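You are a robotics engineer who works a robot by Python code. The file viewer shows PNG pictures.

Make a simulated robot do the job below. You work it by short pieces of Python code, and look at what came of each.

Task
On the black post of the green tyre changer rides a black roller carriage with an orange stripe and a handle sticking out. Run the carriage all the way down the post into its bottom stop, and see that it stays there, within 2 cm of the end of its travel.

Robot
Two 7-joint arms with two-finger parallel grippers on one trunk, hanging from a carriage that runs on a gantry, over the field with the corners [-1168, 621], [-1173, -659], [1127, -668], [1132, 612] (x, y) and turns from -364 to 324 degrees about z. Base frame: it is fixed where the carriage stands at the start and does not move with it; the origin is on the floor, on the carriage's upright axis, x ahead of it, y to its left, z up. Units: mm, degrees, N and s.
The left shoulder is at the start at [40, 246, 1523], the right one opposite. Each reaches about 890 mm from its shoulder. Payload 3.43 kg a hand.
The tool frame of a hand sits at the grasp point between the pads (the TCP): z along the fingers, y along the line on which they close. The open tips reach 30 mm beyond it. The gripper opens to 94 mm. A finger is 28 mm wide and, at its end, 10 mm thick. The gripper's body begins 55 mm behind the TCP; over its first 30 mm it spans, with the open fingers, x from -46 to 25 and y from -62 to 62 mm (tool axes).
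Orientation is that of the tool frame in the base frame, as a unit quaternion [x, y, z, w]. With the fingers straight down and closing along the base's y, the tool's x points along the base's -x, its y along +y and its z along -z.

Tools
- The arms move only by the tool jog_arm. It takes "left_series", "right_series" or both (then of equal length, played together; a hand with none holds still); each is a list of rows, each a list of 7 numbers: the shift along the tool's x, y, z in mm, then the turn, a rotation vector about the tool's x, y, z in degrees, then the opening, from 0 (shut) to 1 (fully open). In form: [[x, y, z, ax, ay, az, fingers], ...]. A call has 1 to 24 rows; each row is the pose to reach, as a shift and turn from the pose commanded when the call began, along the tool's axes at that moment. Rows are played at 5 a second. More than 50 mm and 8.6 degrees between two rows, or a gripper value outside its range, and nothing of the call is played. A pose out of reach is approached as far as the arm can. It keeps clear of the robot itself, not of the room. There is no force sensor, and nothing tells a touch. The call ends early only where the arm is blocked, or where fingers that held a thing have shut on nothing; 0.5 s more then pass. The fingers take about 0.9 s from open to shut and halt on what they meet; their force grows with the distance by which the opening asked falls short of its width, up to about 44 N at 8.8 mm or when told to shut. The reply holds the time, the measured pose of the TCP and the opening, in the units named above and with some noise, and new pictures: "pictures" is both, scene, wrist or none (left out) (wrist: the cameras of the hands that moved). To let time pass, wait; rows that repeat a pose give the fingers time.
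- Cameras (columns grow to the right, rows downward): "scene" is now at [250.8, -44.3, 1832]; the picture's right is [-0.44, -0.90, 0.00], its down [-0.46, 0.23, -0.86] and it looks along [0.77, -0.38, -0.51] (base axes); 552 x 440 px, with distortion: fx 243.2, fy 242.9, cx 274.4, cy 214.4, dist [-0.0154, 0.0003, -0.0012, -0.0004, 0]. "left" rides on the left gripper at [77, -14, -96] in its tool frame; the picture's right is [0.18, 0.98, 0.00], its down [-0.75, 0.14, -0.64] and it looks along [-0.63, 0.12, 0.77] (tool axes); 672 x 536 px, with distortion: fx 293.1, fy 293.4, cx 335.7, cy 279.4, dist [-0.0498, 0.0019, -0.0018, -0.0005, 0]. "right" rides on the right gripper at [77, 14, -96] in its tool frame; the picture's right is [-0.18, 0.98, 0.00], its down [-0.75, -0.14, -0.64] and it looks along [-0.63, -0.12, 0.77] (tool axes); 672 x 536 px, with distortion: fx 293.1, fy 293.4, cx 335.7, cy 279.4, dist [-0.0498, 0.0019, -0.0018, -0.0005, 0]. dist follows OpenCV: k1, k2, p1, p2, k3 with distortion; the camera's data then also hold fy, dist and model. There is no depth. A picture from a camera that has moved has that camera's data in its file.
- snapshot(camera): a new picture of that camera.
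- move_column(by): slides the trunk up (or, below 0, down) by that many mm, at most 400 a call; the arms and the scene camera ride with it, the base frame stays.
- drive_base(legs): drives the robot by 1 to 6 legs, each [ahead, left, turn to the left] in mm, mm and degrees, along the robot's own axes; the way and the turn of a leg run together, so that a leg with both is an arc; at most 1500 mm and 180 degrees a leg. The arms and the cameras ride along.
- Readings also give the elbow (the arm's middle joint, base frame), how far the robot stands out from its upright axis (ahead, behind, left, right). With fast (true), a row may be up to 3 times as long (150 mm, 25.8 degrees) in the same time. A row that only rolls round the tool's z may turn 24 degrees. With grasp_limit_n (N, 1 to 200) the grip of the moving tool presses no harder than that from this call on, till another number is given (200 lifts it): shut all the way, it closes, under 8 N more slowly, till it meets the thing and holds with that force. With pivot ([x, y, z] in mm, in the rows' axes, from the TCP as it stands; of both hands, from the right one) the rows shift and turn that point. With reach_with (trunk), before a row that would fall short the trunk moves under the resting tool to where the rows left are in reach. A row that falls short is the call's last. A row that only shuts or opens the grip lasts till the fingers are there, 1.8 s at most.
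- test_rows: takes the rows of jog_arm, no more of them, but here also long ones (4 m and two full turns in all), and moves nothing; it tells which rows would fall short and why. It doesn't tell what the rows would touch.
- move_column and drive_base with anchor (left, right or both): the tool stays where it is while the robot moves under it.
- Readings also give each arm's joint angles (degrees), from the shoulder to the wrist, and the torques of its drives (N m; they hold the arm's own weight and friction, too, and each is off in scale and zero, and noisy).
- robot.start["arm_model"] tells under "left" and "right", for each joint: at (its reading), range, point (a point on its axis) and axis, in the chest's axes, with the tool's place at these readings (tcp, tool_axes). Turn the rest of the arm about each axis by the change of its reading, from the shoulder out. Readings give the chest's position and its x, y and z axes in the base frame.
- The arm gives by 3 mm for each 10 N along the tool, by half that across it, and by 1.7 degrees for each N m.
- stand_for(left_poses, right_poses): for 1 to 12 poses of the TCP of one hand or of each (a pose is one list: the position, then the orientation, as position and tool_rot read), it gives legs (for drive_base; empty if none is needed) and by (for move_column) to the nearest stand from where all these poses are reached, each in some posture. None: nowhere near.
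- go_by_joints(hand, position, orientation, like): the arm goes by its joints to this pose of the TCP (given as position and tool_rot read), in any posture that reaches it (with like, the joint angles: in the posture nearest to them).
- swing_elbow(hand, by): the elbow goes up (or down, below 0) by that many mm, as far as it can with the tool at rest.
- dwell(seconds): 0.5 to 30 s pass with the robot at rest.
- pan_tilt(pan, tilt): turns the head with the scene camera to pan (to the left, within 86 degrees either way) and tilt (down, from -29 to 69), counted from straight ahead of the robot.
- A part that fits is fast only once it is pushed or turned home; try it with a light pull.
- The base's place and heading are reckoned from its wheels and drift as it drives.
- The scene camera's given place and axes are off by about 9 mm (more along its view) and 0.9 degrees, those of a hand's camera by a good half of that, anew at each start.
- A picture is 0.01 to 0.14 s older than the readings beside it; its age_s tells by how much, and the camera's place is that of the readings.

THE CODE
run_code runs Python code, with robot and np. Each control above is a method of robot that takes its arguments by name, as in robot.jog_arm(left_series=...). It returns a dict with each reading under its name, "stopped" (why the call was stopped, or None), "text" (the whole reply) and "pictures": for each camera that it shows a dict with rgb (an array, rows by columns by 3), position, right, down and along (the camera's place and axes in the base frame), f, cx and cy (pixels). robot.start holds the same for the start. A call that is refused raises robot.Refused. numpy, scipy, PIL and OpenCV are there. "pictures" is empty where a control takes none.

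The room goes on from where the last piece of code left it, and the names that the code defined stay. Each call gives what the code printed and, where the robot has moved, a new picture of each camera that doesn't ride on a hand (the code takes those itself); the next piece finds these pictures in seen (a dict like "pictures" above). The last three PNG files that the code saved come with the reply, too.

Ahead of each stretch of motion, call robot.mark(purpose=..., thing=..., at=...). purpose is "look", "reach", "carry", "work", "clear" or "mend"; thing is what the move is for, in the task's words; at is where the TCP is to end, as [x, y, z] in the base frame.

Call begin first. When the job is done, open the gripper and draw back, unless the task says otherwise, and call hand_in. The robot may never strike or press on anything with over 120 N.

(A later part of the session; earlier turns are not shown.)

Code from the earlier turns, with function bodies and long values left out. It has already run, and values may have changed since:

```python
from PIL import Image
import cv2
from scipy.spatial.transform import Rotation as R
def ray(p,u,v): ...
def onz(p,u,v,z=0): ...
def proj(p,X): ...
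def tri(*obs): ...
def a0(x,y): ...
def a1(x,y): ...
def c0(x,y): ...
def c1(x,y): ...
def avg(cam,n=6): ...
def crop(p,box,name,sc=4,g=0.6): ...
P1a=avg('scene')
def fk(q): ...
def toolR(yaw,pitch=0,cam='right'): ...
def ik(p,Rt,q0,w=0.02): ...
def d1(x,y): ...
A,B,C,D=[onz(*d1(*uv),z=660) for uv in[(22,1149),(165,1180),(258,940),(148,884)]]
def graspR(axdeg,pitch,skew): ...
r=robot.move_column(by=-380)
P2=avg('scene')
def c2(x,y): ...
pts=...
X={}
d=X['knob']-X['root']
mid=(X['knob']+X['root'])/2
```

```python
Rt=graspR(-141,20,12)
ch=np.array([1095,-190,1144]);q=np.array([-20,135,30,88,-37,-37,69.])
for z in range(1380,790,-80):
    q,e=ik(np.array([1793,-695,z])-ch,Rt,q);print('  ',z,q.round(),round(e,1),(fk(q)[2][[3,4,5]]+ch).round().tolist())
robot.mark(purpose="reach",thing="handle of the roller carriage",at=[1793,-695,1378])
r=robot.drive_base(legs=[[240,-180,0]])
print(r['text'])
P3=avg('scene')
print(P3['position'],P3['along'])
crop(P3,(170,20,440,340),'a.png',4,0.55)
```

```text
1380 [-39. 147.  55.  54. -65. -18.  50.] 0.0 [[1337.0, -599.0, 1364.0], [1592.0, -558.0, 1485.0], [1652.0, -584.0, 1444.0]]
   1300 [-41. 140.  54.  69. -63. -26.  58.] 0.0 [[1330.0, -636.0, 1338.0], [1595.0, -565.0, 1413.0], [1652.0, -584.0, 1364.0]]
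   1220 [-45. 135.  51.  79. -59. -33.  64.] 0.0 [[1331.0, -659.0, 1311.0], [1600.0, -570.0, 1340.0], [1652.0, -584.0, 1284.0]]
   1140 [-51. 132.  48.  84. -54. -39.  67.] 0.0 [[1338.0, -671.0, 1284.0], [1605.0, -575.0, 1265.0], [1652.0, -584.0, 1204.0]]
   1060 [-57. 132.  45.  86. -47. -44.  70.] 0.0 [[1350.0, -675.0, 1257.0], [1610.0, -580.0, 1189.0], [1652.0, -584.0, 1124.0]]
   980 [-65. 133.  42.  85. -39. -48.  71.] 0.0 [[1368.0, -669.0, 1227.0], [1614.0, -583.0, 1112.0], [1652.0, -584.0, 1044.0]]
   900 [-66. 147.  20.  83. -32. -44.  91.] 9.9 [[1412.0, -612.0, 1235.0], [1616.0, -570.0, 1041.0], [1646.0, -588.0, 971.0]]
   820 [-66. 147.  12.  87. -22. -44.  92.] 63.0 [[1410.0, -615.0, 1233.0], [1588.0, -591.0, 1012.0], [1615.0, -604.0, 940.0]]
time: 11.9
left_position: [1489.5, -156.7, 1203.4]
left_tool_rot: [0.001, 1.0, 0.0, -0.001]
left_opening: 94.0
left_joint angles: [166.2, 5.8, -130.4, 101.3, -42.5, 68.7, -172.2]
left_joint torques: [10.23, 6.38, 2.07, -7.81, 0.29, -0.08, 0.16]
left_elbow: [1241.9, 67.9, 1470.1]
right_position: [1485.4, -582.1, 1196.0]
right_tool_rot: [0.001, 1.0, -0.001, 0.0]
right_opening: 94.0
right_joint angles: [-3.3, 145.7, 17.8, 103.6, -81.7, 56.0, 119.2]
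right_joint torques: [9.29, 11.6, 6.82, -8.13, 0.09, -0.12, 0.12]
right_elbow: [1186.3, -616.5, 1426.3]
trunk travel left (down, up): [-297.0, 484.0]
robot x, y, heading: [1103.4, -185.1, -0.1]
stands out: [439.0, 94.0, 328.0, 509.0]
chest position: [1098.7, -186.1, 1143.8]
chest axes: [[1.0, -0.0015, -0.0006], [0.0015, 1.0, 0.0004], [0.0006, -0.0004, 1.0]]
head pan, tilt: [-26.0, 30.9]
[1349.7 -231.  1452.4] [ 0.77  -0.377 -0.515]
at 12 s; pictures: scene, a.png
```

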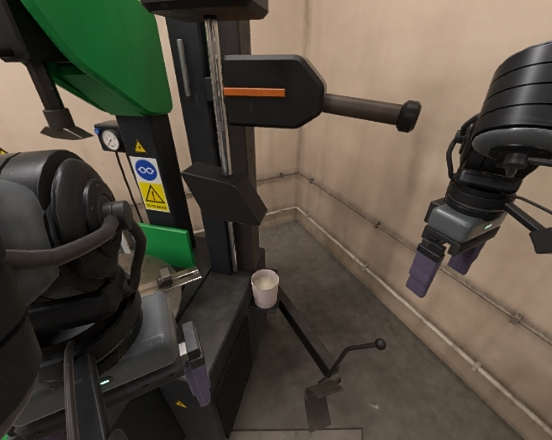

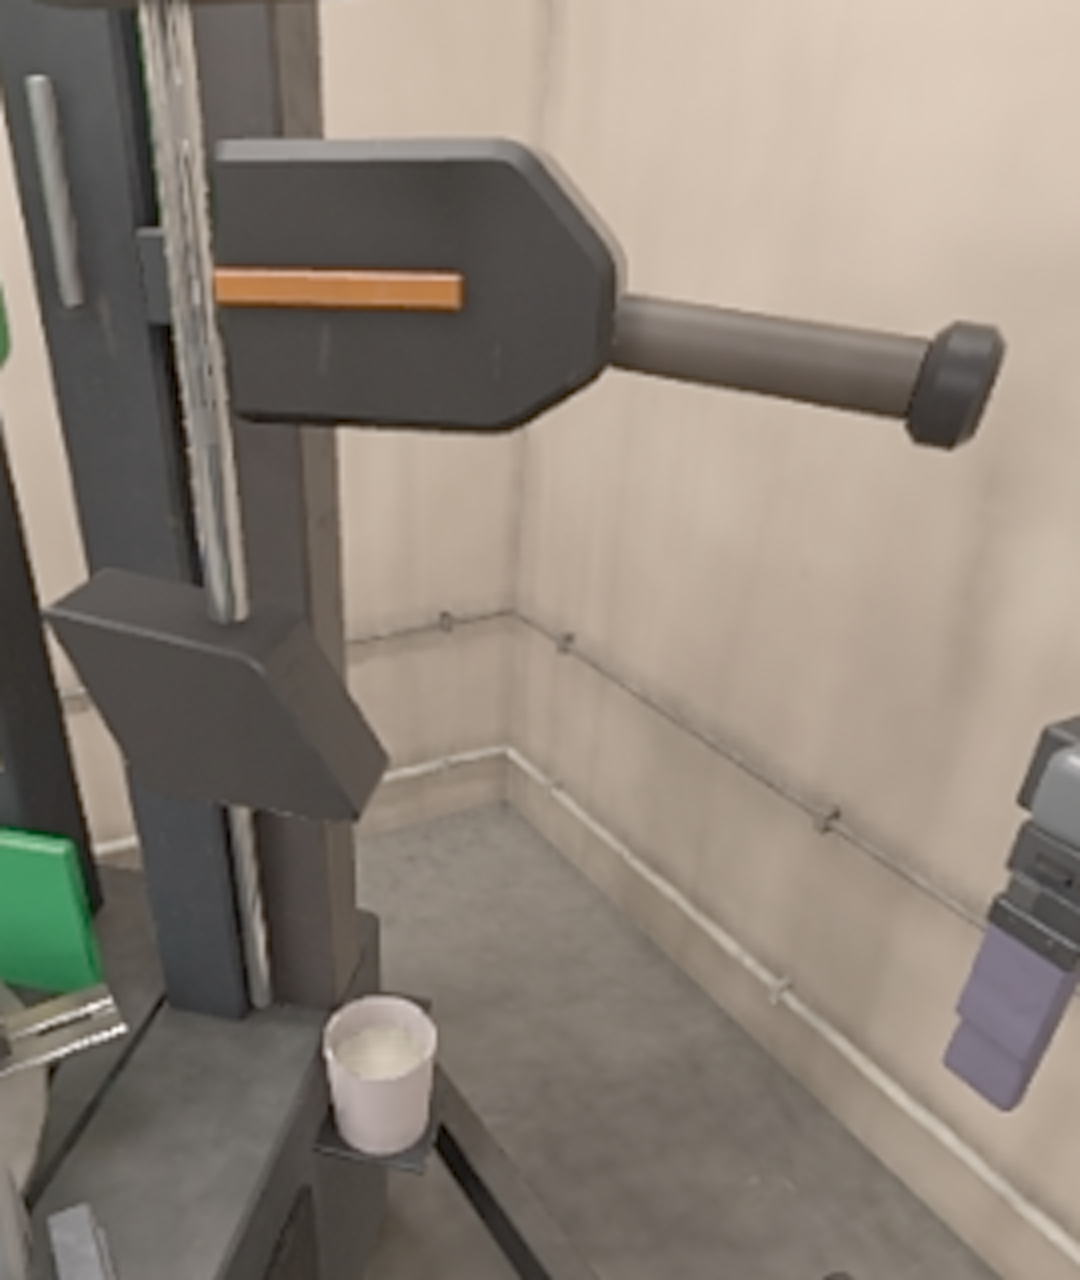

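```python
def c3(x,y): return (P3,170+(x+.5)/4-.5,20+(y+.5)/4-.5)
for n,uv in dict(knob=(955,385),neck=(917,378),root=(614,330),stripe=(462,293),footL=(46,611),rodbot=(260,1005)).items():
    a,b,c=pts[n];o,d=ray(*c3(*uv));Y=o+d*((X[n]-o)@d)
    print(n,*tri(c1(*b),c2(*c),c3(*uv)),Y,Y-X[n])
from scipy.spatial.transform import Slerp
def rows_for(p0,R0,poses,op):
    if np.isscalar(op): op=[op]*len(poses)
    return [[*map(float,R0.T@(p-p0)),*map(float,np.degrees(R.from_matrix(R0.T@Rm).as_rotvec())),float(o)] for (p,Rm),o in zip(poses,op)]
def cur(r): return np.array(r['right_position']),R.from_quat(r['right_tool_rot']).as_matrix()
def graspR2(a,pitch,skew):
    a=a/np.linalg.norm(a);h=np.cross([0,0,1],a);h/=np.linalg.norm(h);dn=np.cross(h,a)
    z=h*np.cos(np.radians(pitch))+dn*np.sin(np.radians(pitch))
    return np.stack([a,np.cross(z,a),z],1)@R.from_rotvec([0,-np.radians(skew),0]).as_matrix()
ax=X['knob']-X['root'];ax/=np.linalg.norm(ax)
RG_=graspR2(ax,18,12);print(RG_)
G=np.array([1803,-683,1381.])
pre=G-95*RG_[:,2]
p0,R0=cur(r)
n=14;sl=Slerp([0,1],R.from_matrix([R0,RG_]))
print(np.degrees(R.from_matrix(R0.T@RG_).magnitude()))
ctrl=pre-130*RG_[:,2]-np.array([0,0,20])
w=np.r_[.5,.85,np.ones(n-4),.85,.5];ts=np.cumsum(w)/w.sum()
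poses=[((1-t)**2*p0+2*t*(1-t)*ctrl+t*t*pre,sl(min(t,1)).as_matrix()) for t in ts]
q=np.array(r['right_joint angles']);ch=np.array(r['chest position'])
for p,Rm in poses:
    q,e=ik(p-ch,Rm,q);print(p.round(),q.round(),round(e,1),(fk(q)[2][[3,4,5]]+ch).round().tolist())
rows=rows_for(p0,R0,poses,1)
print(robot.test_rows(right_series=rows)['text'])
print(robot.test_rows(right_series=rows+rows_for(p0,R0,[(G-[0,0,dz],RG_) for dz in(0,100,200,300,400,450,500,550)],1))['text'])
```

```text
knob [1732.206 -745.786 1366.765] [1.9, 1.6, 3.2] [1729.197 -745.21  1364.664] [-2.677 -1.317 -3.863]
neck [1751.335 -737.41  1368.685] [2.8, 1.9, 3.7] [1747.614 -736.561 1366.27 ] [-3.031 -1.609 -4.557]
root [1890.509 -630.676 1383.507] [0.3, 1.9, 2.1] [1886.651 -628.335 1381.951] [-0.683 -0.272 -3.669]
stripe [1917.417 -538.082 1406.093] [0.9, 2.7, 2.8] [1912.41  -534.999 1403.792] [-0.227  0.387 -5.055]
footL [1820.308 -264.269 1286.498] [1.1, 2.1, 3.1] [1817.18  -263.747 1284.394] [-1.629  0.106 -4.555]
rodbot [2167.263 -429.802  661.704] [3.8, 0.8, 3.9] [2175.926 -430.544  648.512] [-3.423  4.147 -4.547]
[[-0.659 -0.118  0.743]
 [-0.737  0.298 -0.606]
 [-0.15  -0.947 -0.283]]
83.09049360257768
[1497. -579. 1214.] [ -5. 147.  20. 101. -84.  54. 117.] 3.0 [[1191.0, -608.0, 1431.0], [1459.0, -513.0, 1444.0], [1490.0, -571.0, 1401.0]]
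[1517. -576. 1242.] [ -5. 147.  24. 100. -84.  50. 116.] 20.6 [[1191.0, -606.0, 1431.0], [1455.0, -502.0, 1458.0], [1490.0, -559.0, 1417.0]]
[1539. -573. 1272.] [ -5. 147.  27.  98. -84.  44. 114.] 38.1 [[1193.0, -605.0, 1432.0], [1452.0, -493.0, 1473.0], [1491.0, -547.0, 1433.0]]
[1561. -571. 1300.] [ -6. 147.  30.  95. -84.  38. 111.] 51.8 [[1197.0, -604.0, 1432.0], [1451.0, -487.0, 1486.0], [1492.0, -539.0, 1447.0]]
[1582. -571. 1324.] [ -7. 147.  33.  93. -84.  32. 107.] 61.4 [[1202.0, -603.0, 1431.0], [1452.0, -482.0, 1497.0], [1496.0, -533.0, 1458.0]]
[1603. -572. 1345.] [ -9. 147.  36.  91. -84.  26. 103.] 66.8 [[1210.0, -602.0, 1430.0], [1455.0, -479.0, 1507.0], [1501.0, -528.0, 1467.0]]
[1622. -575. 1363.] [-11. 147.  38.  88. -84.  19.  99.] 67.9 [[1219.0, -601.0, 1428.0], [1461.0, -477.0, 1514.0], [1509.0, -524.0, 1474.0]]
[1641. -579. 1378.] [-14. 147.  41.  85. -84.  12.  94.] 64.8 [[1231.0, -599.0, 1426.0], [1469.0, -475.0, 1520.0], [1518.0, -520.0, 1479.0]]
[1660. -585. 1391.] [-17. 147.  45.  82. -84.   5.  89.] 57.8 [[1244.0, -598.0, 1421.0], [1479.0, -474.0, 1524.0], [1529.0, -516.0, 1482.0]]
[1678. -592. 1400.] [-20. 147.  49.  79. -84.  -2.  84.] 46.9 [[1260.0, -597.0, 1416.0], [1491.0, -473.0, 1527.0], [1543.0, -512.0, 1483.0]]
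[1695. -600. 1406.] [-24. 147.  53.  75. -84. -10.  79.] 32.4 [[1277.0, -596.0, 1408.0], [1505.0, -473.0, 1527.0], [1558.0, -508.0, 1481.0]]
[1711. -610. 1409.] [-29. 147.  59.  72. -84. -18.  74.] 14.5 [[1297.0, -595.0, 1398.0], [1521.0, -474.0, 1526.0], [1575.0, -504.0, 1478.0]]
[1725. -619. 1409.] [-31. 147.  61.  70. -82. -23.  70.] 0.0 [[1307.0, -594.0, 1391.0], [1533.0, -477.0, 1520.0], [1588.0, -503.0, 1471.0]]
[1732. -625. 1408.] [-31. 145.  60.  72. -79. -26.  68.] 0.0 [[1305.0, -603.0, 1386.0], [1534.0, -486.0, 1509.0], [1591.0, -510.0, 1462.0]]
right hand would fall short: row 1, 2, 3, 4, 5, 6, 7, 8, 9, 10, 11, 12, 13, 14 (row 1: joint 2, 5 at its end (1 is at the shoulder); short by 7.0 mm and 1.0 degrees; another posture of the arm reaches the last pose; with reach_with the robot looks for a place from which the rows are in reach)
right hand would fall short: row 1, 2, 3, 4, 5, 6, 7, 8, 9, 10, 11, 12, 13, 14, 15, 16, 20, 21, 22 (row 1: joint 2, 5 at its end (1 is at the shoulder); short by 7.0 mm and 1.0 degrees; another posture of the arm reaches the last pose; with reach_with the robot looks for a place from which the rows are in reach)
at 12 s; pictures: scene
```

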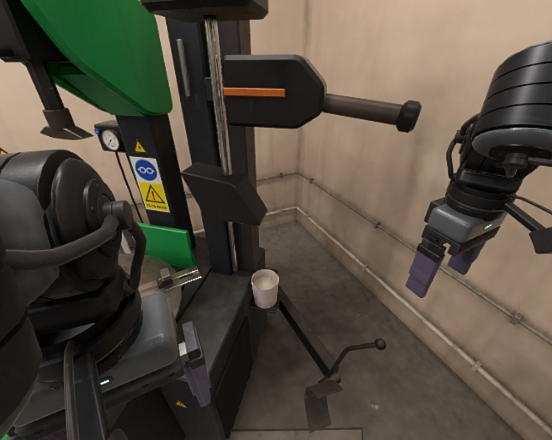

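```python
q0=np.array(r['right_joint angles'])
G=np.array([1800,-686,1377.])
RG_=graspR2(ax,15,14)
pre=G-90*RG_[:,2]
qp,e=ik(pre-ch,RG_,np.array([-28,138,52,75,-70,-24,62.]));print(qp,e)
poses=[]
for t in ts:
    a,b=fk(q0+(qp-q0)*t)[:2]
    poses.append((a+ch+(1-t)*(p0-ch-fk(q0)[0]),b));print(poses[-1][0].round(),b[:,2])
rows=rows_for(p0,R0,poses,1)
print(np.diff(np.array(rows),axis=0).round(1))
print(robot.test_rows(right_series=rows)['text'])
print(robot.test_rows(right_series=rows+rows_for(p0,R0,[(G-[0,0,dz],RG_) for dz in(0,100,200,300,400,450,500,550)],1))['text'])
```

```text
[-28.127 142.571  53.723  78.963 -73.388 -26.675  69.721] 0.0015649332833943602
[1498. -586. 1199.] [ 0.042 -0.039 -0.998]
[1520. -591. 1205.] [ 0.114 -0.102 -0.988]
[1546. -597. 1215.] [ 0.202 -0.169 -0.965]
[1572. -601. 1226.] [ 0.289 -0.23  -0.929]
[1596. -605. 1240.] [ 0.374 -0.283 -0.883]
[1620. -608. 1255.] [ 0.456 -0.331 -0.826]
[1642. -610. 1272.] [ 0.531 -0.374 -0.761]
[1662. -613. 1290.] [ 0.598 -0.413 -0.687]
[1680. -615. 1310.] [ 0.655 -0.448 -0.608]
[1696. -618. 1330.] [ 0.702 -0.482 -0.523]
[1709. -621. 1350.] [ 0.738 -0.515 -0.436]
[1720. -625. 1371.] [ 0.761 -0.548 -0.348]
[1727. -630. 1388.] [ 0.77  -0.577 -0.272]
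[1731. -633. 1398.] [ 0.771 -0.594 -0.229]
[[-22.   -5.5  -6.2   4.   -3.9  -4.6   0. ]
 [-25.9  -5.4  -9.4   4.8  -4.4  -5.1   0. ]
 [-25.5  -4.5 -11.5   4.9  -4.2  -4.8   0. ]
 [-24.7  -3.6 -13.5   5.   -4.   -4.4   0. ]
 [-23.6  -3.  -15.3   5.2  -3.8  -3.9   0. ]
 [-22.   -2.5 -16.9   5.3  -3.6  -3.4   0. ]
 [-20.2  -2.3 -18.3   5.5  -3.3  -2.8   0. ]
 [-18.1  -2.4 -19.3   5.6  -2.9  -2.3   0. ]
 [-15.8  -2.8 -20.    5.7  -2.6  -1.7   0. ]
 [-13.4  -3.4 -20.4   5.8  -2.1  -1.    0. ]
 [-10.8  -4.2 -20.5   5.8  -1.6  -0.4   0. ]
 [ -7.1  -4.3 -17.2   4.9  -0.9   0.1   0. ]
 [ -3.3  -2.9  -9.9   2.9  -0.3   0.3   0. ]]
every row is in reach
right hand would fall short: row 20, 21, 22 (row 20: joint 1, 2 at its end (1 is at the shoulder); short by 5.0 mm and 0.0 degrees; another posture of the arm reaches the last pose; with reach_with the robot looks for a place from which the rows are in reach)
at 12 s; pictures: scene
```

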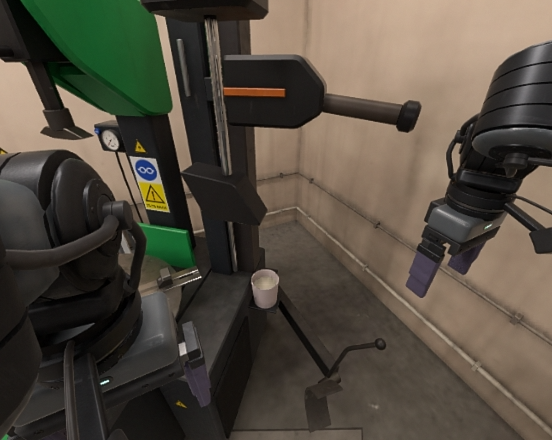

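```python
robot.mark(purpose="reach",thing="handle of the roller carriage",at=G.tolist())
r=robot.jog_arm(right_series=rows)
print(r['text'])
H1=avg('right',3);P4=avg('scene',4)
def over(p,name,ptsl,sc=2,box=None):
    box=box or (0,0,p['rgb'].shape[1],p['rgb'].shape[0])
    crop(p,box,name,sc,0.7);a=np.array(Image.open(name))
    for u,v in proj(p,ptsl): cv2.circle(a,(int(round((u-box[0]+.5)*sc-.5)),int(round((v-box[1]+.5)*sc-.5))),4,(255,0,0),-1)
    Image.fromarray(a).save(name)
L=[G+ax*k for k in(-105,-60,-30,0,30,65)]
over(H1,'a.png',L);over(P4,'b.png',L,3,(200,0,552,280))
```

```text
time: 15.1
left_position: [1490.9, -157.6, 1202.8]
left_tool_rot: [0.001, 1.0, 0.0, 0.0]
left_opening: 94.0
left_joint angles: [166.2, 5.8, -130.4, 101.3, -42.5, 68.7, -172.1]
left_joint torques: [9.63, 6.48, 1.77, -7.98, 0.27, -0.07, 0.21]
left_elbow: [1241.9, 67.9, 1470.1]
right_position: [1733.0, -633.8, 1398.1]
right_tool_rot: [-0.292, 0.73, -0.532, 0.314]
right_opening: 94.0
right_joint angles: [-23.5, 146.8, 43.4, 79.6, -68.6, -20.2, 73.6]
right_joint torques: [14.24, 9.72, 7.34, -7.92, 0.96, -1.07, 0.09]
right_elbow: [1278.1, -600.1, 1405.5]
right joints allow a turn about the tool's z of: [110.0, -240.0]
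trunk travel left (down, up): [-297.0, 484.0]
robot x, y, heading: [1103.9, -185.4, -0.1]
stands out: [670.0, 94.0, 328.0, 498.0]
chest position: [1099.7, -187.4, 1144.3]
chest axes: [[1.0, -0.0015, 0.0], [0.0015, 1.0, 0.0], [0.0, 0.0, 1.0]]
head pan, tilt: [-26.0, 30.9]
at 15 s; pictures: scene, a.png, b.png
```

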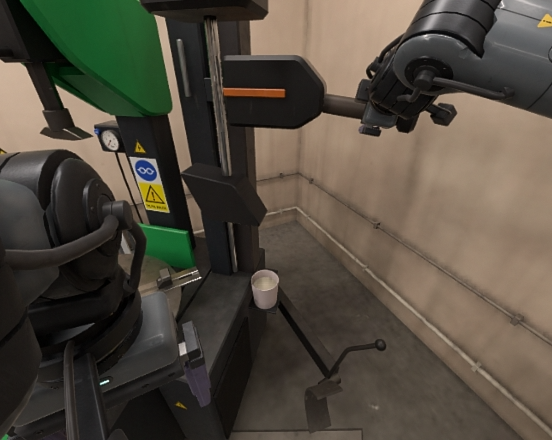

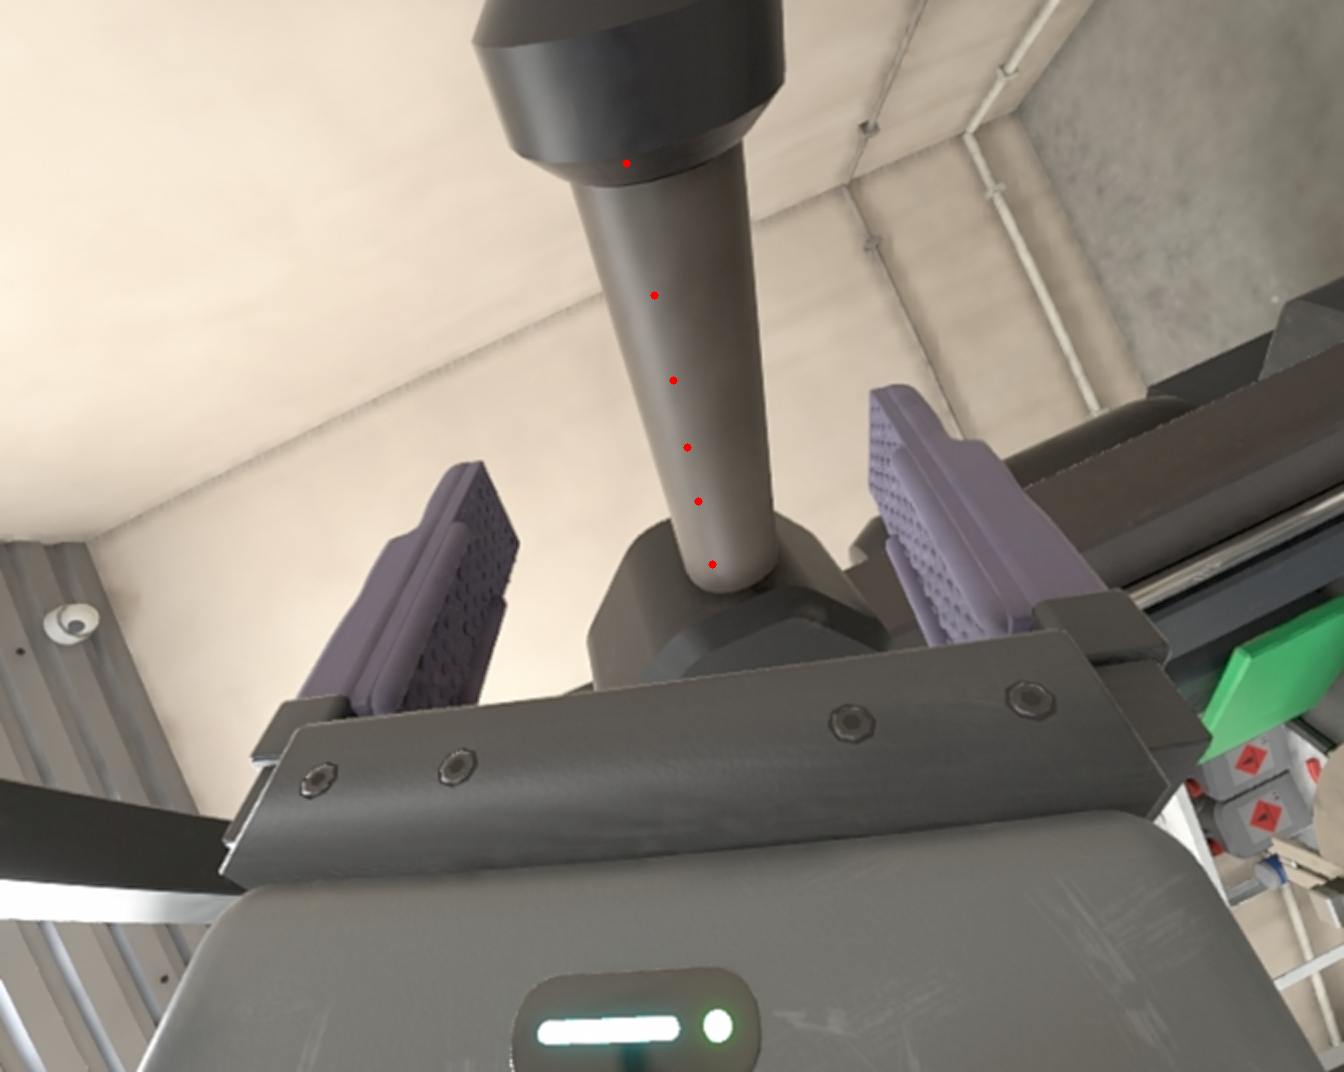

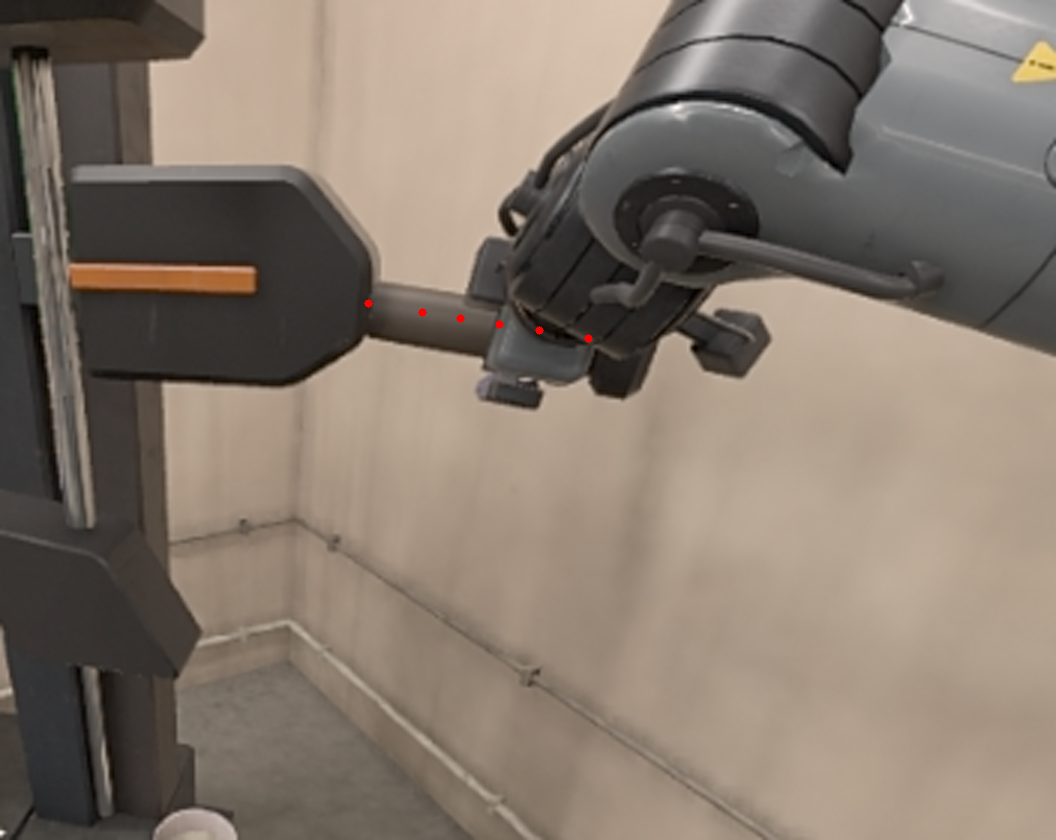

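```python
def h(p,x,y): return ray(p,(x+.5)/2-.5,(y+.5)/2-.5)[1]
o=H1['position']
n1=np.cross(h(H1,573,185),h(H1,670,520));n1/=np.linalg.norm(n1)
n2=np.cross(h(H1,743,147),h(H1,774,510));n2/=np.linalg.norm(n2)
a=np.cross(n1,n2);a/=np.linalg.norm(a);a*=np.sign(a@ax)
half=np.arccos(n1@n2)/2
m=np.cross(a,n1+n2);m/=np.linalg.norm(m);m*=np.sign(m@H1['along'])
print(a,ax,np.degrees(half))
p1,R1=cur(r)
for rad in(19,20,21):
    c=o+m*rad/np.sin(half)
    cl=R1.T@(c-p1);al=R1.T@a;g=cl-al*cl[0]/al[0]
    print(rad,g,al,p1+R1@g)
print(tri(c3(955,385),(H1,315,20)),tri(c3(614,330),(H1,364,277)))
```

```text
[-0.776 -0.624 -0.088] [-0.799 -0.595 -0.088] 7.433185662089377
19 [ 0.     9.029 68.806] [ 0.979 -0.009 -0.206] [1785.099 -672.257 1373.15 ]
20 [ 0.     8.714 76.697] [ 0.979 -0.009 -0.206] [1791.199 -677.024 1371.585]
21 [ 0.     8.4   84.589] [ 0.979 -0.009 -0.206] [1797.299 -681.79  1370.021]
(array([1710.687, -720.399, 1368.431]), [0.5, 0.5]) (array([1881.733, -624.615, 1380.038]), [2.5, 2.5])
at 15 s; pictures: none, as the robot has not moved
```

```python
r_pre=r
g=np.array([0,8.5,79])
robot.mark(purpose="reach",thing="handle of the roller carriage",at=(p1+R1@g).tolist())
rows=[[0,3,14,0,0,0,1],[0,7,38,0,0,0,1],[0,8.5,62,0,0,0,.95],[0,8.5,76,0,0,0,.85],[0,8.5,79,0,0,0,.7],[0,8.5,79,0,0,0,0]]
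r=robot.jog_arm(right_series=rows)
def show(r):
    print('stopped',r['stopped'])
    for k in('time','right_position','right_tool_rot','right_opening','right_joint angles','right_joint torques','right_elbow','chest position'): print(k,r[k])
def force(r,r0):
    def J(r):
        p,_,ps,axs,_=fk(np.array(r['right_joint angles']))
        return np.cross(axs,(p-ps)/1000)
    dt=np.array(r['right_joint torques'])-np.array(r0['right_joint torques'])
    return np.linalg.lstsq(J(r),dt,rcond=None)[0]
show(r);print(force(r,r_pre))
r_g=r
H2=avg('right',1);crop(H2,(0,0,672,536),'a.png',1.5,0.7)
P5=avg('scene',3)
```

```text
stopped None
time 17.5
right_position [1791.8, -675.0, 1373.8]
right_tool_rot [-0.29, 0.728, -0.536, 0.315]
right_opening 42.5
right_joint angles [-38.0, 142.4, 56.5, 66.4, -63.3, -28.7, 58.8]
right_joint torques [13.76, 6.53, 5.67, -5.28, 0.87, -0.24, 0.05]
right_elbow [1329.5, -619.7, 1356.9]
chest position [1099.7, -187.2, 1144.6]
[-9.392  1.044 -5.191]
at 18 s; pictures: scene, a.png
```

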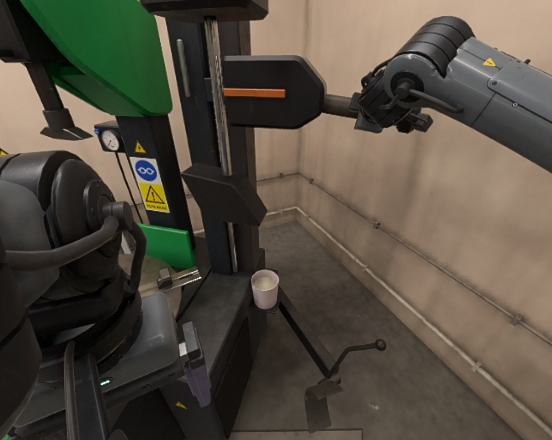

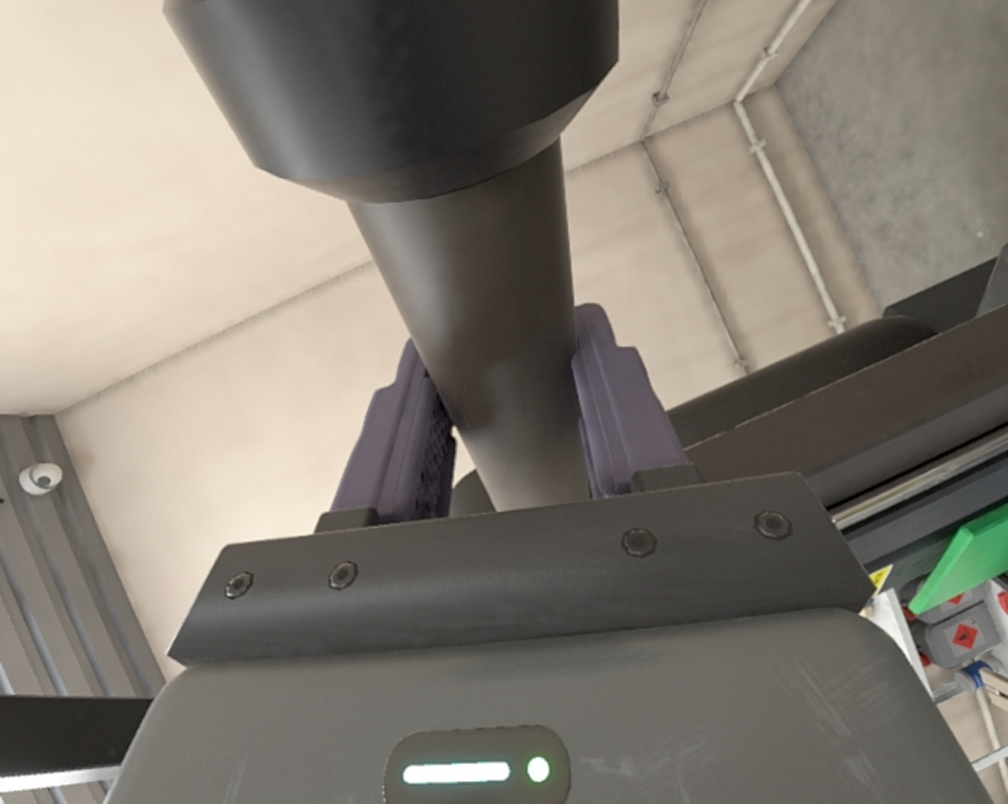

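```python
def fitcyl(p,l1,l2,r1,r2,sc,rad,r):
    hh=lambda xy: ray(p,(xy[0]+.5)/sc-.5,(xy[1]+.5)/sc-.5)[1]
    n1=np.cross(hh(l1),hh(l2));n1/=np.linalg.norm(n1);n2=np.cross(hh(r1),hh(r2));n2/=np.linalg.norm(n2)
    a=np.cross(n1,n2);a/=np.linalg.norm(a);half=np.arccos(n1@n2)/2
    m=np.cross(a,n1+n2);m/=np.linalg.norm(m);m*=np.sign(m@p['along'])
    pp,RR=cur(r);cl=RR.T@(p['position']+m*rad/np.sin(half)-pp);al=RR.T@a
    return cl-al*cl[0]/al[0],al
print(fitcyl(H2,(347,203),(497,508),(560,140),(577,340),1.5,21.7,r))
Pc=p1+R1@g;Rc=R1.copy();Pg=Pc.copy()
log=[]
def down(ds,op=0):
    global Pc,r
    r=robot.jog_arm(right_series=rows_for(Pc,Rc,[(Pc-[0,0,d],Rc) for d in ds],op))
    Pc=Pc-[0,0,ds[-1]]
    p,Rm=cur(r);log.append((Pc.copy(),r))
    print(r['time'],r['stopped'],'cmd',Pc[2].round(1),'err',(p-Pc).round(1),'rot',np.degrees(R.from_matrix(Rc.T@Rm).as_rotvec()).round(1),'op',r['right_opening'],'F',force(r,r_g).round(),r['right_joint torques'])
    return p-Pc,force(r,r_g)
def stripe(p):
    a=np.array(p['rgb'],float);m=((a[...,0]>1.6*a[...,1])&(a[...,0]>2.4*a[...,2])&(a[...,0]>80)&(a[...,1]>35)).astype(np.uint8);m[:,:200]=0;m[:,330:]=0
    n,lab,st,ce=cv2.connectedComponentsWithStats(m)
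    if n<2: return None
    k=1+np.argmax(st[1:,4]);ys,xs=np.nonzero(lab==k);sel=xs>=xs.max()-4
    u,v=xs.max()+.5,ys[sel].mean();o,d=ray(p,u,v);t=np.linalg.norm(np.array([1909,-533])-o[:2])/np.linalg.norm(d[:2])
    return (u,v),o+t*d
print(stripe(P3),stripe(P5))
robot.mark(purpose="work",thing="roller carriage, down the post into its bottom stop",at=[1793,-678,950])
down([2,6,12,18,22])
P6=avg('scene',2);print(stripe(P6))
H3=avg('right',1);crop(H3,(0,0,672,536),'a.png',1.5,0.7)
```

```text
(array([ 0.   ,  0.682, 15.141]), array([-0.969,  0.015,  0.247]))
((np.float64(284.5), np.float64(93.0)), array([1909.627, -531.835, 1403.822])) ((np.float64(284.5), np.float64(93.91176470588235)), array([1909.708, -531.686, 1402.894]))
18.9 None cmd 1349.2 err [-2.1  3.3  6.9] rot [ 0.7 -0.1 -0.2] op 42.5 F [ 2. -2. -9.] [7.62, 3.86, 2.5, -4.4, -0.31, 0.88, 0.16]
((np.float64(284.5), np.float64(100.97058823529412)), array([1909.48 , -532.109, 1388.089]))
at 19 s; pictures: scene, a.png
```

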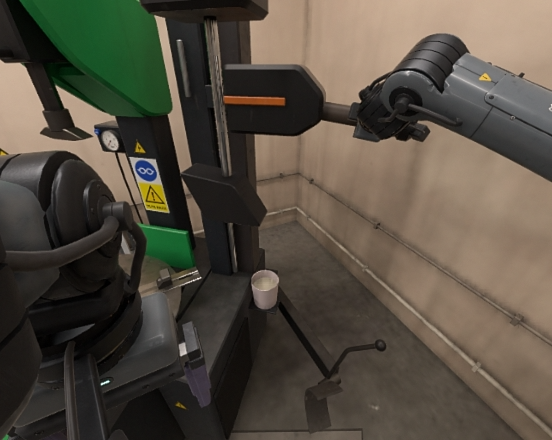

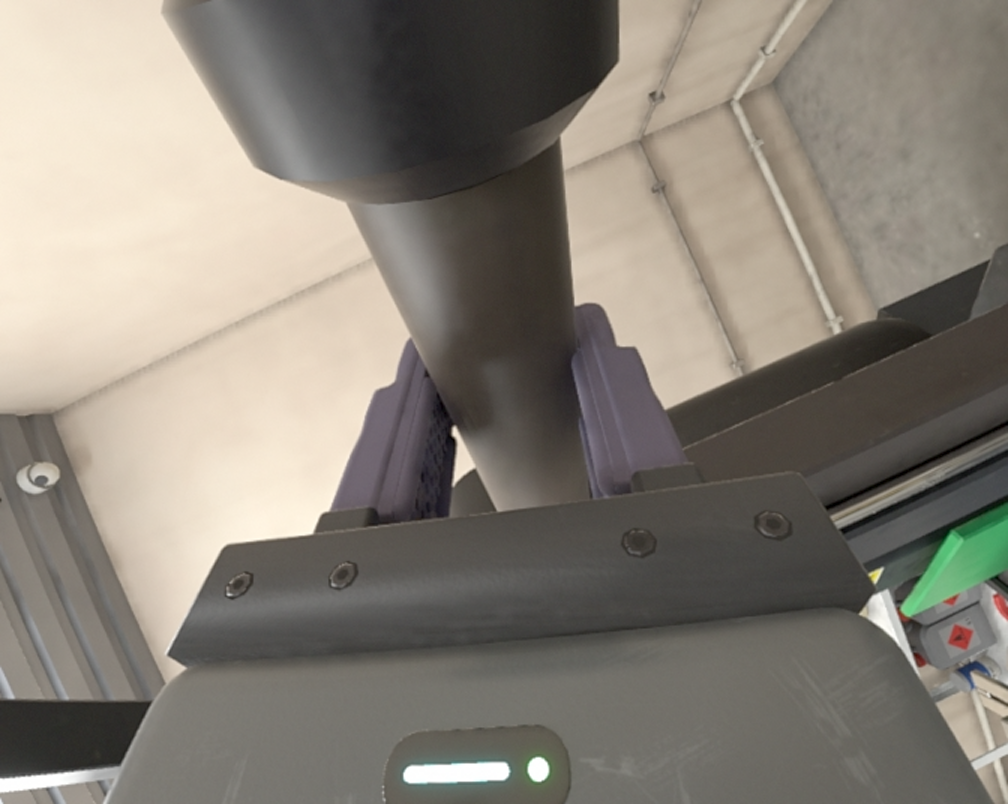

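```python
st=np.r_[4,8,np.full(21,10.),8]
e,F=down(np.cumsum(st).tolist())
show(r)
P7=avg('scene',3);print(stripe(P7))
crop(P7,(170,20,440,340),'b.png',4,0.55)
H3=avg('right',1);crop(H3,(0,0,672,536),'a.png',1.5,0.6)
```

```text
24.0 None cmd 1119.2 err [-2.9  2.8  7.1] rot [ 1.  -0.1 -0. ] op 42.5 F [10. -1. -7.] [9.25, 6.59, 4.94, -5.41, 0.66, 1.37, 0.22]
stopped None
time 24.0
right_position [1790.1, -675.6, 1126.3]
right_tool_rot [-0.29, 0.725, -0.538, 0.317]
right_opening 42.5
right_joint angles [-51.6, 131.5, 46.6, 90.3, -50.5, -49.4, 73.9]
right_joint torques [9.25, 6.59, 4.94, -5.41, 0.66, 1.37, 0.22]
right_elbow [1342.7, -673.2, 1276.4]
chest position [1099.3, -186.7, 1141.7]
((np.float64(282.5), np.float64(188.82608695652175)), array([1909.708, -531.684, 1156.212]))
at 24 s; pictures: scene, b.png, a.png
```

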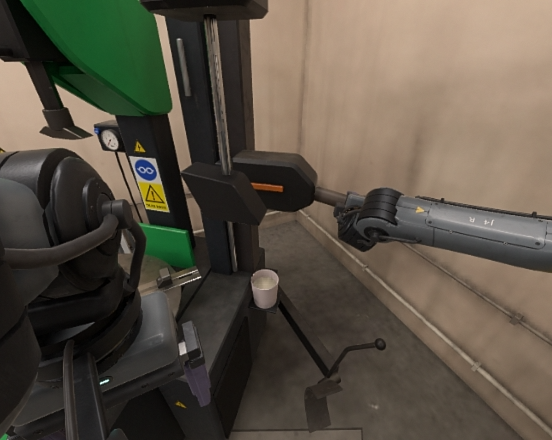

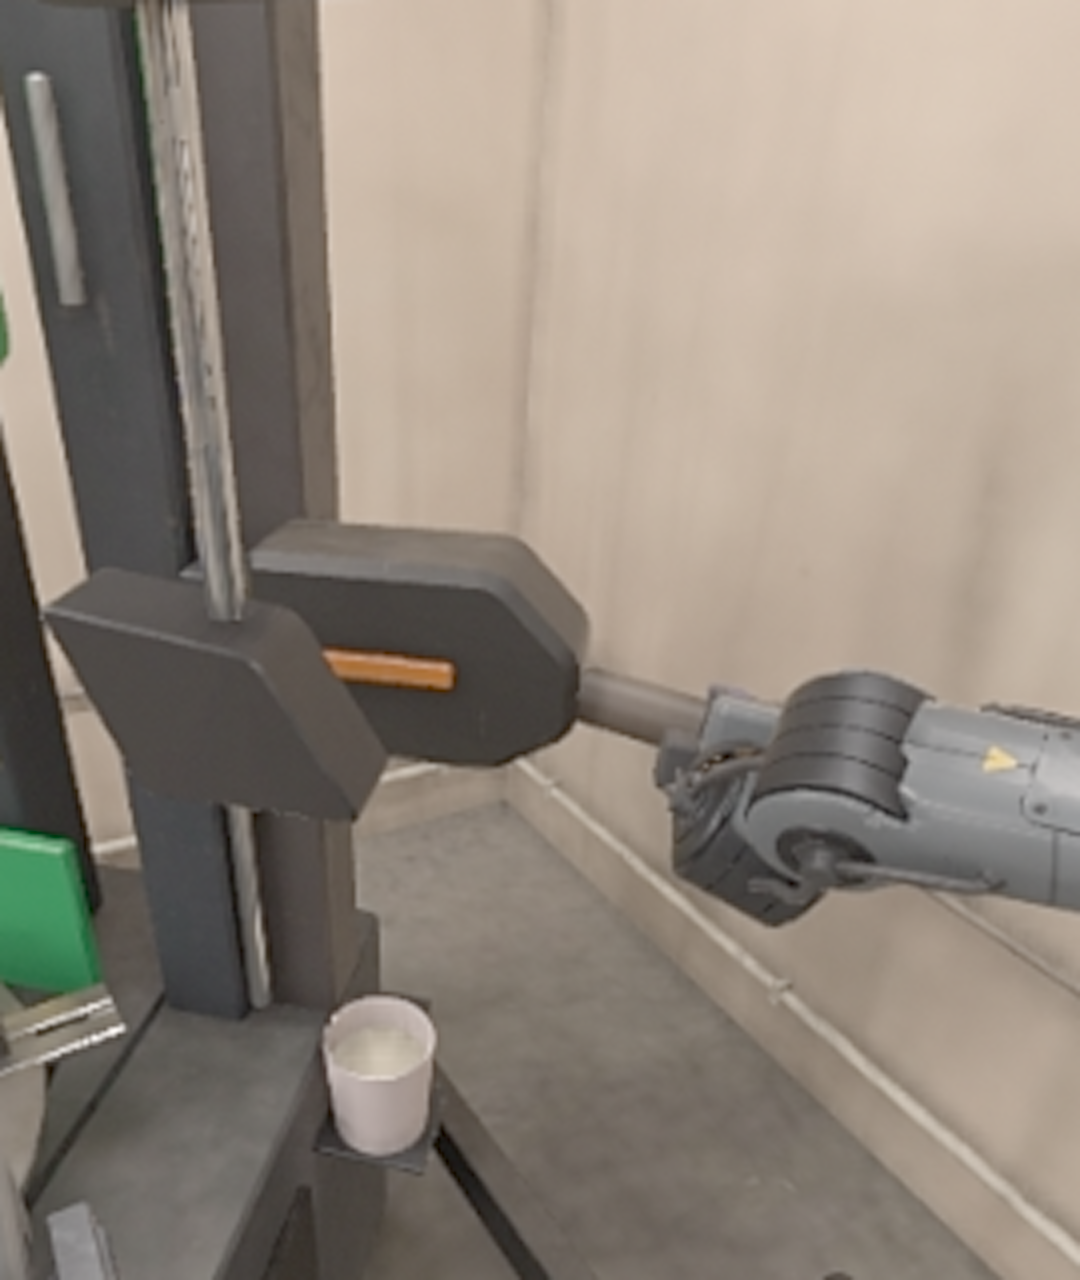

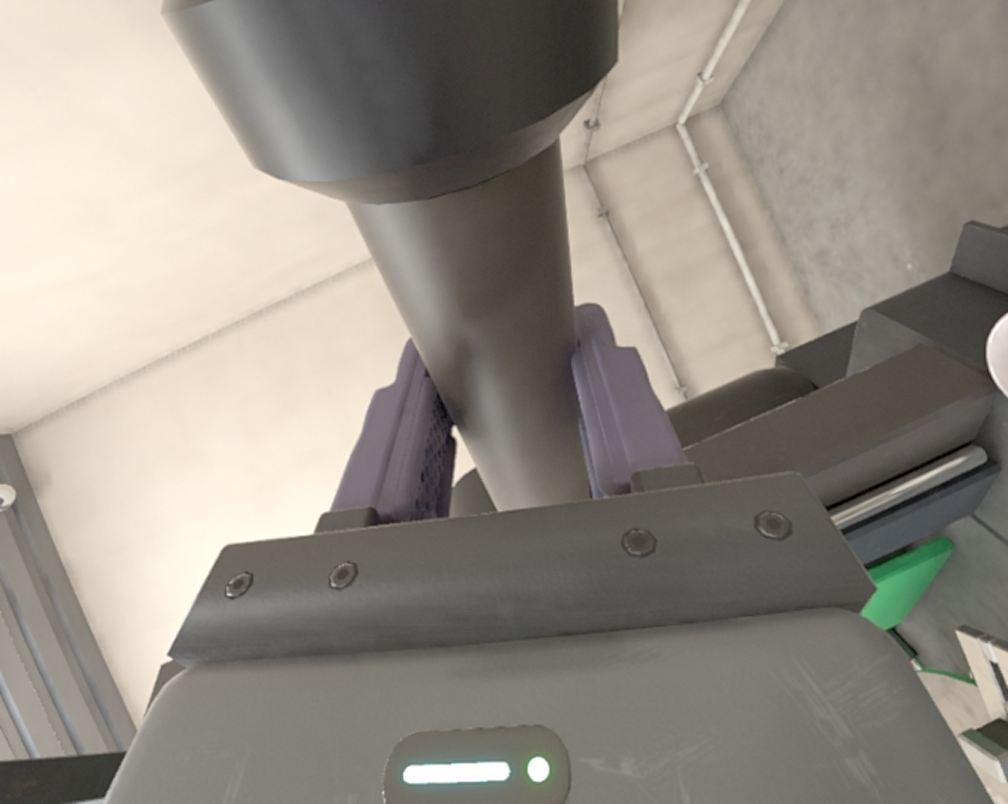

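```python
print(robot.test_rows(right_series=rows_for(Pc,Rc,[(Pc-[0,0,d],Rc) for d in range(20,321,20)],0))['text'])
r_g=r
for i in range(7):
    e,F=down([12,24])
    if r['stopped'] or e[2]>12 or F[2]<-15: break
show(r)
P8=avg('scene',3);print(stripe(P8))
crop(P8,(170,120,440,440),'b.png',4,0.55)
H4=avg('right',1);crop(H4,(0,0,672,536),'a.png',1.5,0.6)
```

```text
right hand would fall short: row 10, 11, 12, 13, 14, 15, 16 (row 10: joint 1, 2 at its end (1 is at the shoulder); short by 8.0 mm and 0.0 degrees; another posture of the arm reaches the last pose; with reach_with the robot looks for a place from which the rows are in reach)
24.8 None cmd 1095.2 err [-2.5  5.3  8.7] rot [ 1.  -0.1 -0. ] op 42.5 F [ 0. -2.  1.] [9.75, 5.84, 5.07, -6.47, 0.22, 1.14, 0.35]
25.5 None cmd 1071.2 err [-2.1  4.1  8.8] rot [ 1.  -0.3 -0.2] op 42.5 F [-3. -0.  2.] [10.07, 5.95, 5.29, -5.71, 0.23, 1.18, 0.31]
26.2 None cmd 1047.2 err [-2.2  5.1  6.7] rot [ 1.1 -0.2 -0.2] op 42.5 F [-4. -1.  3.] [10.63, 5.18, 5.41, -5.67, 0.72, 1.38, 0.18]
27.0 None cmd 1023.2 err [-2.6  3.2  5.6] rot [ 1.1 -0.2 -0.2] op 42.5 F [-5. -2.  3.] [11.04, 4.33, 4.66, -6.45, 0.37, 1.42, 0.19]
27.8 None cmd 999.2 err [-2.3  2.9  6.5] rot [ 1.1 -0.2 -0.2] op 42.5 F [-4. -3.  4.] [11.51, 3.85, 5.61, -6.86, 0.48, 1.27, 0.3]
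28.6 None cmd 975.2 err [-2.1  3.7  5.5] rot [ 0.9 -0.1 -0.2] op 42.5 F [-9. -3.  6.] [11.81, 2.89, 5.42, -6.46, 0.17, 1.16, 0.27]
29.4 None cmd 951.2 err [-2.7  3.  22.9] rot [ 2.   0.2 -0.1] op 42.8 F [ -5.  -3. -25.] [-6.95, 0.12, -4.44, 1.12, 0.41, 7.62, 0.78]
stopped None
time 29.4
right_position [1790.3, -675.4, 974.1]
right_tool_rot [-0.286, 0.721, -0.545, 0.317]
right_opening 42.8
right_joint angles [-64.9, 138.0, 34.9, 88.2, -37.1, -57.6, 83.5]
right_joint torques [-6.95, 0.12, -4.44, 1.12, 0.41, 7.62, 0.78]
right_elbow [1388.8, -644.5, 1236.3]
chest position [1098.9, -187.5, 1145.4]
((np.float64(281.5), np.float64(232.27272727272728)), array([1909.275, -532.488, 1008.335]))
at 29 s; pictures: scene, b.png, a.png
```

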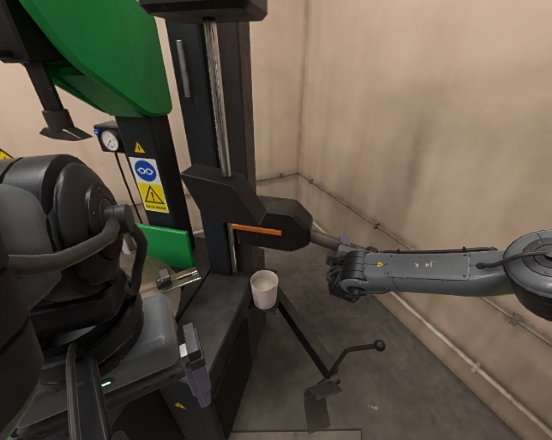

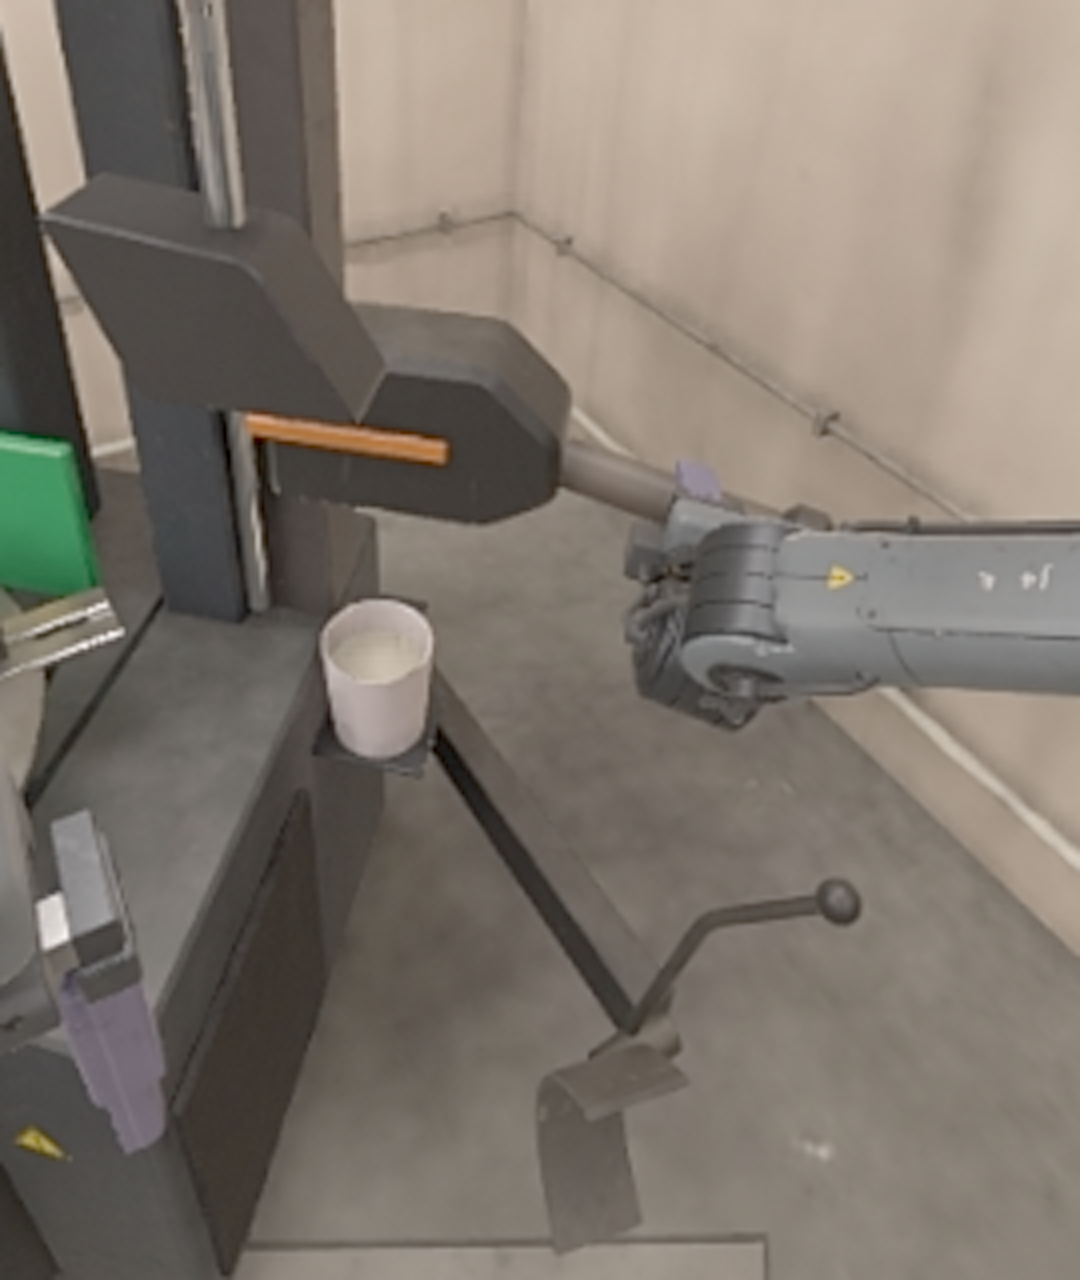

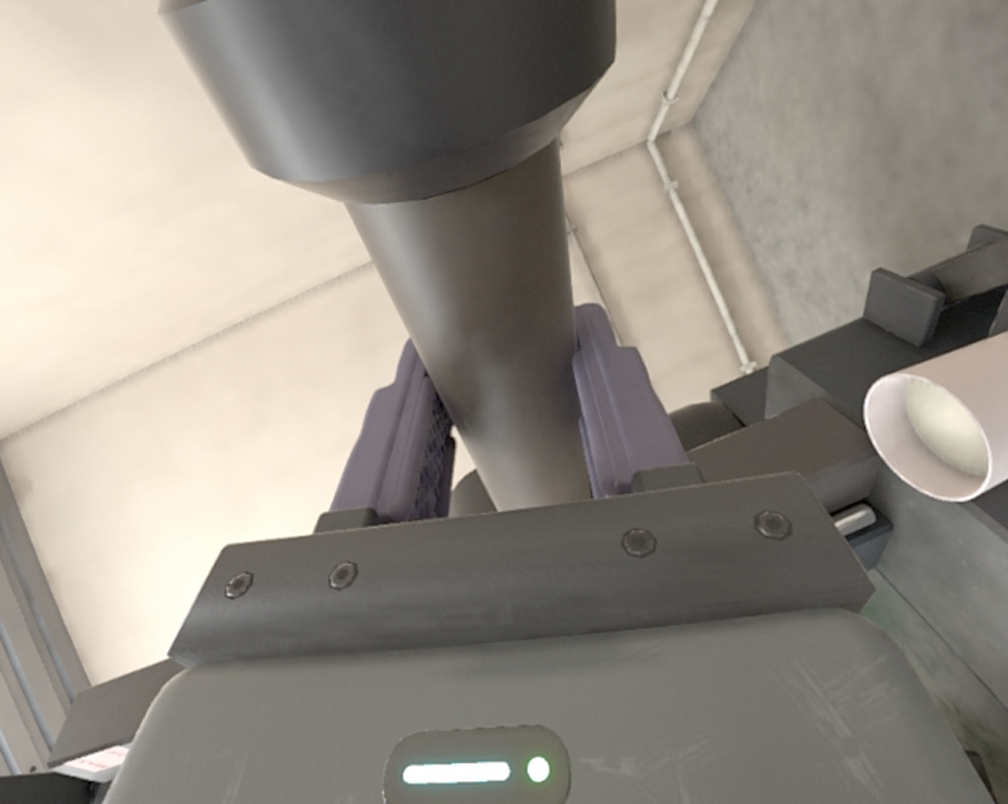

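```python
robot.mark(purpose="work",thing="roller carriage, pressed home into its bottom stop",at=[1790,-675,973])
e,F=down([5,10])
show(r)
P9=avg('scene',4);print(stripe(P9))
def shift(pa,pb,box):
    f=lambda p: cv2.cvtColor(np.array(p['rgb'],np.float32),cv2.COLOR_RGB2GRAY)
    A=cv2.resize(f(pa)[box[1]:box[3],box[0]:box[2]],None,fx=10,fy=10,interpolation=cv2.INTER_CUBIC)
    B=cv2.resize(f(pb)[box[1]-10:box[3]+10,box[0]-5:box[2]+5],None,fx=10,fy=10,interpolation=cv2.INTER_CUBIC)
    _,mx,_,loc=cv2.minMaxLoc(cv2.matchTemplate(B,A,cv2.TM_CCOEFF_NORMED));return round(loc[0]/10-5,1),round(loc[1]/10-10,1),round(mx,2)
BX=dict(carriage=(264,222,300,256),cup=(248,266,282,312),foot=(180,160,225,185))
for k,b in BX.items(): print(k,shift(P8,P9,b))
```

```text
30.1 stopped in row 2 (right hand): the arm was blocked; the commanded pose is now the measured one cmd 941.2 err [-2.6  3.1 33.4] rot [ 2.1  0.4 -0.2] op 42.7 F [-17.   9.  20.] [19.33, 8.43, 10.85, -4.8, 1.1, -1.06, 0.2]
stopped stopped in row 2 (right hand): the arm was blocked; the commanded pose is now the measured one
time 30.1
right_position [1790.4, -675.3, 974.6]
right_tool_rot [-0.286, 0.721, -0.547, 0.316]
right_opening 42.7
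right_joint angles [-64.4, 138.4, 34.6, 88.0, -38.3, -57.2, 84.5]
right_joint torques [19.33, 8.43, 10.85, -4.8, 1.1, -1.06, 0.2]
right_elbow [1390.5, -644.3, 1235.1]
chest position [1098.5, -188.0, 1145.4]
((np.float64(281.5), np.float64(231.8095238095238)), array([1909.912, -531.302, 1007.429]))
carriage (0.6, -0.9, 0.99)
cup (0.4, -0.6, 0.99)
foot (0.3, -1.3, 0.99)
at 30 s; pictures: scene
```

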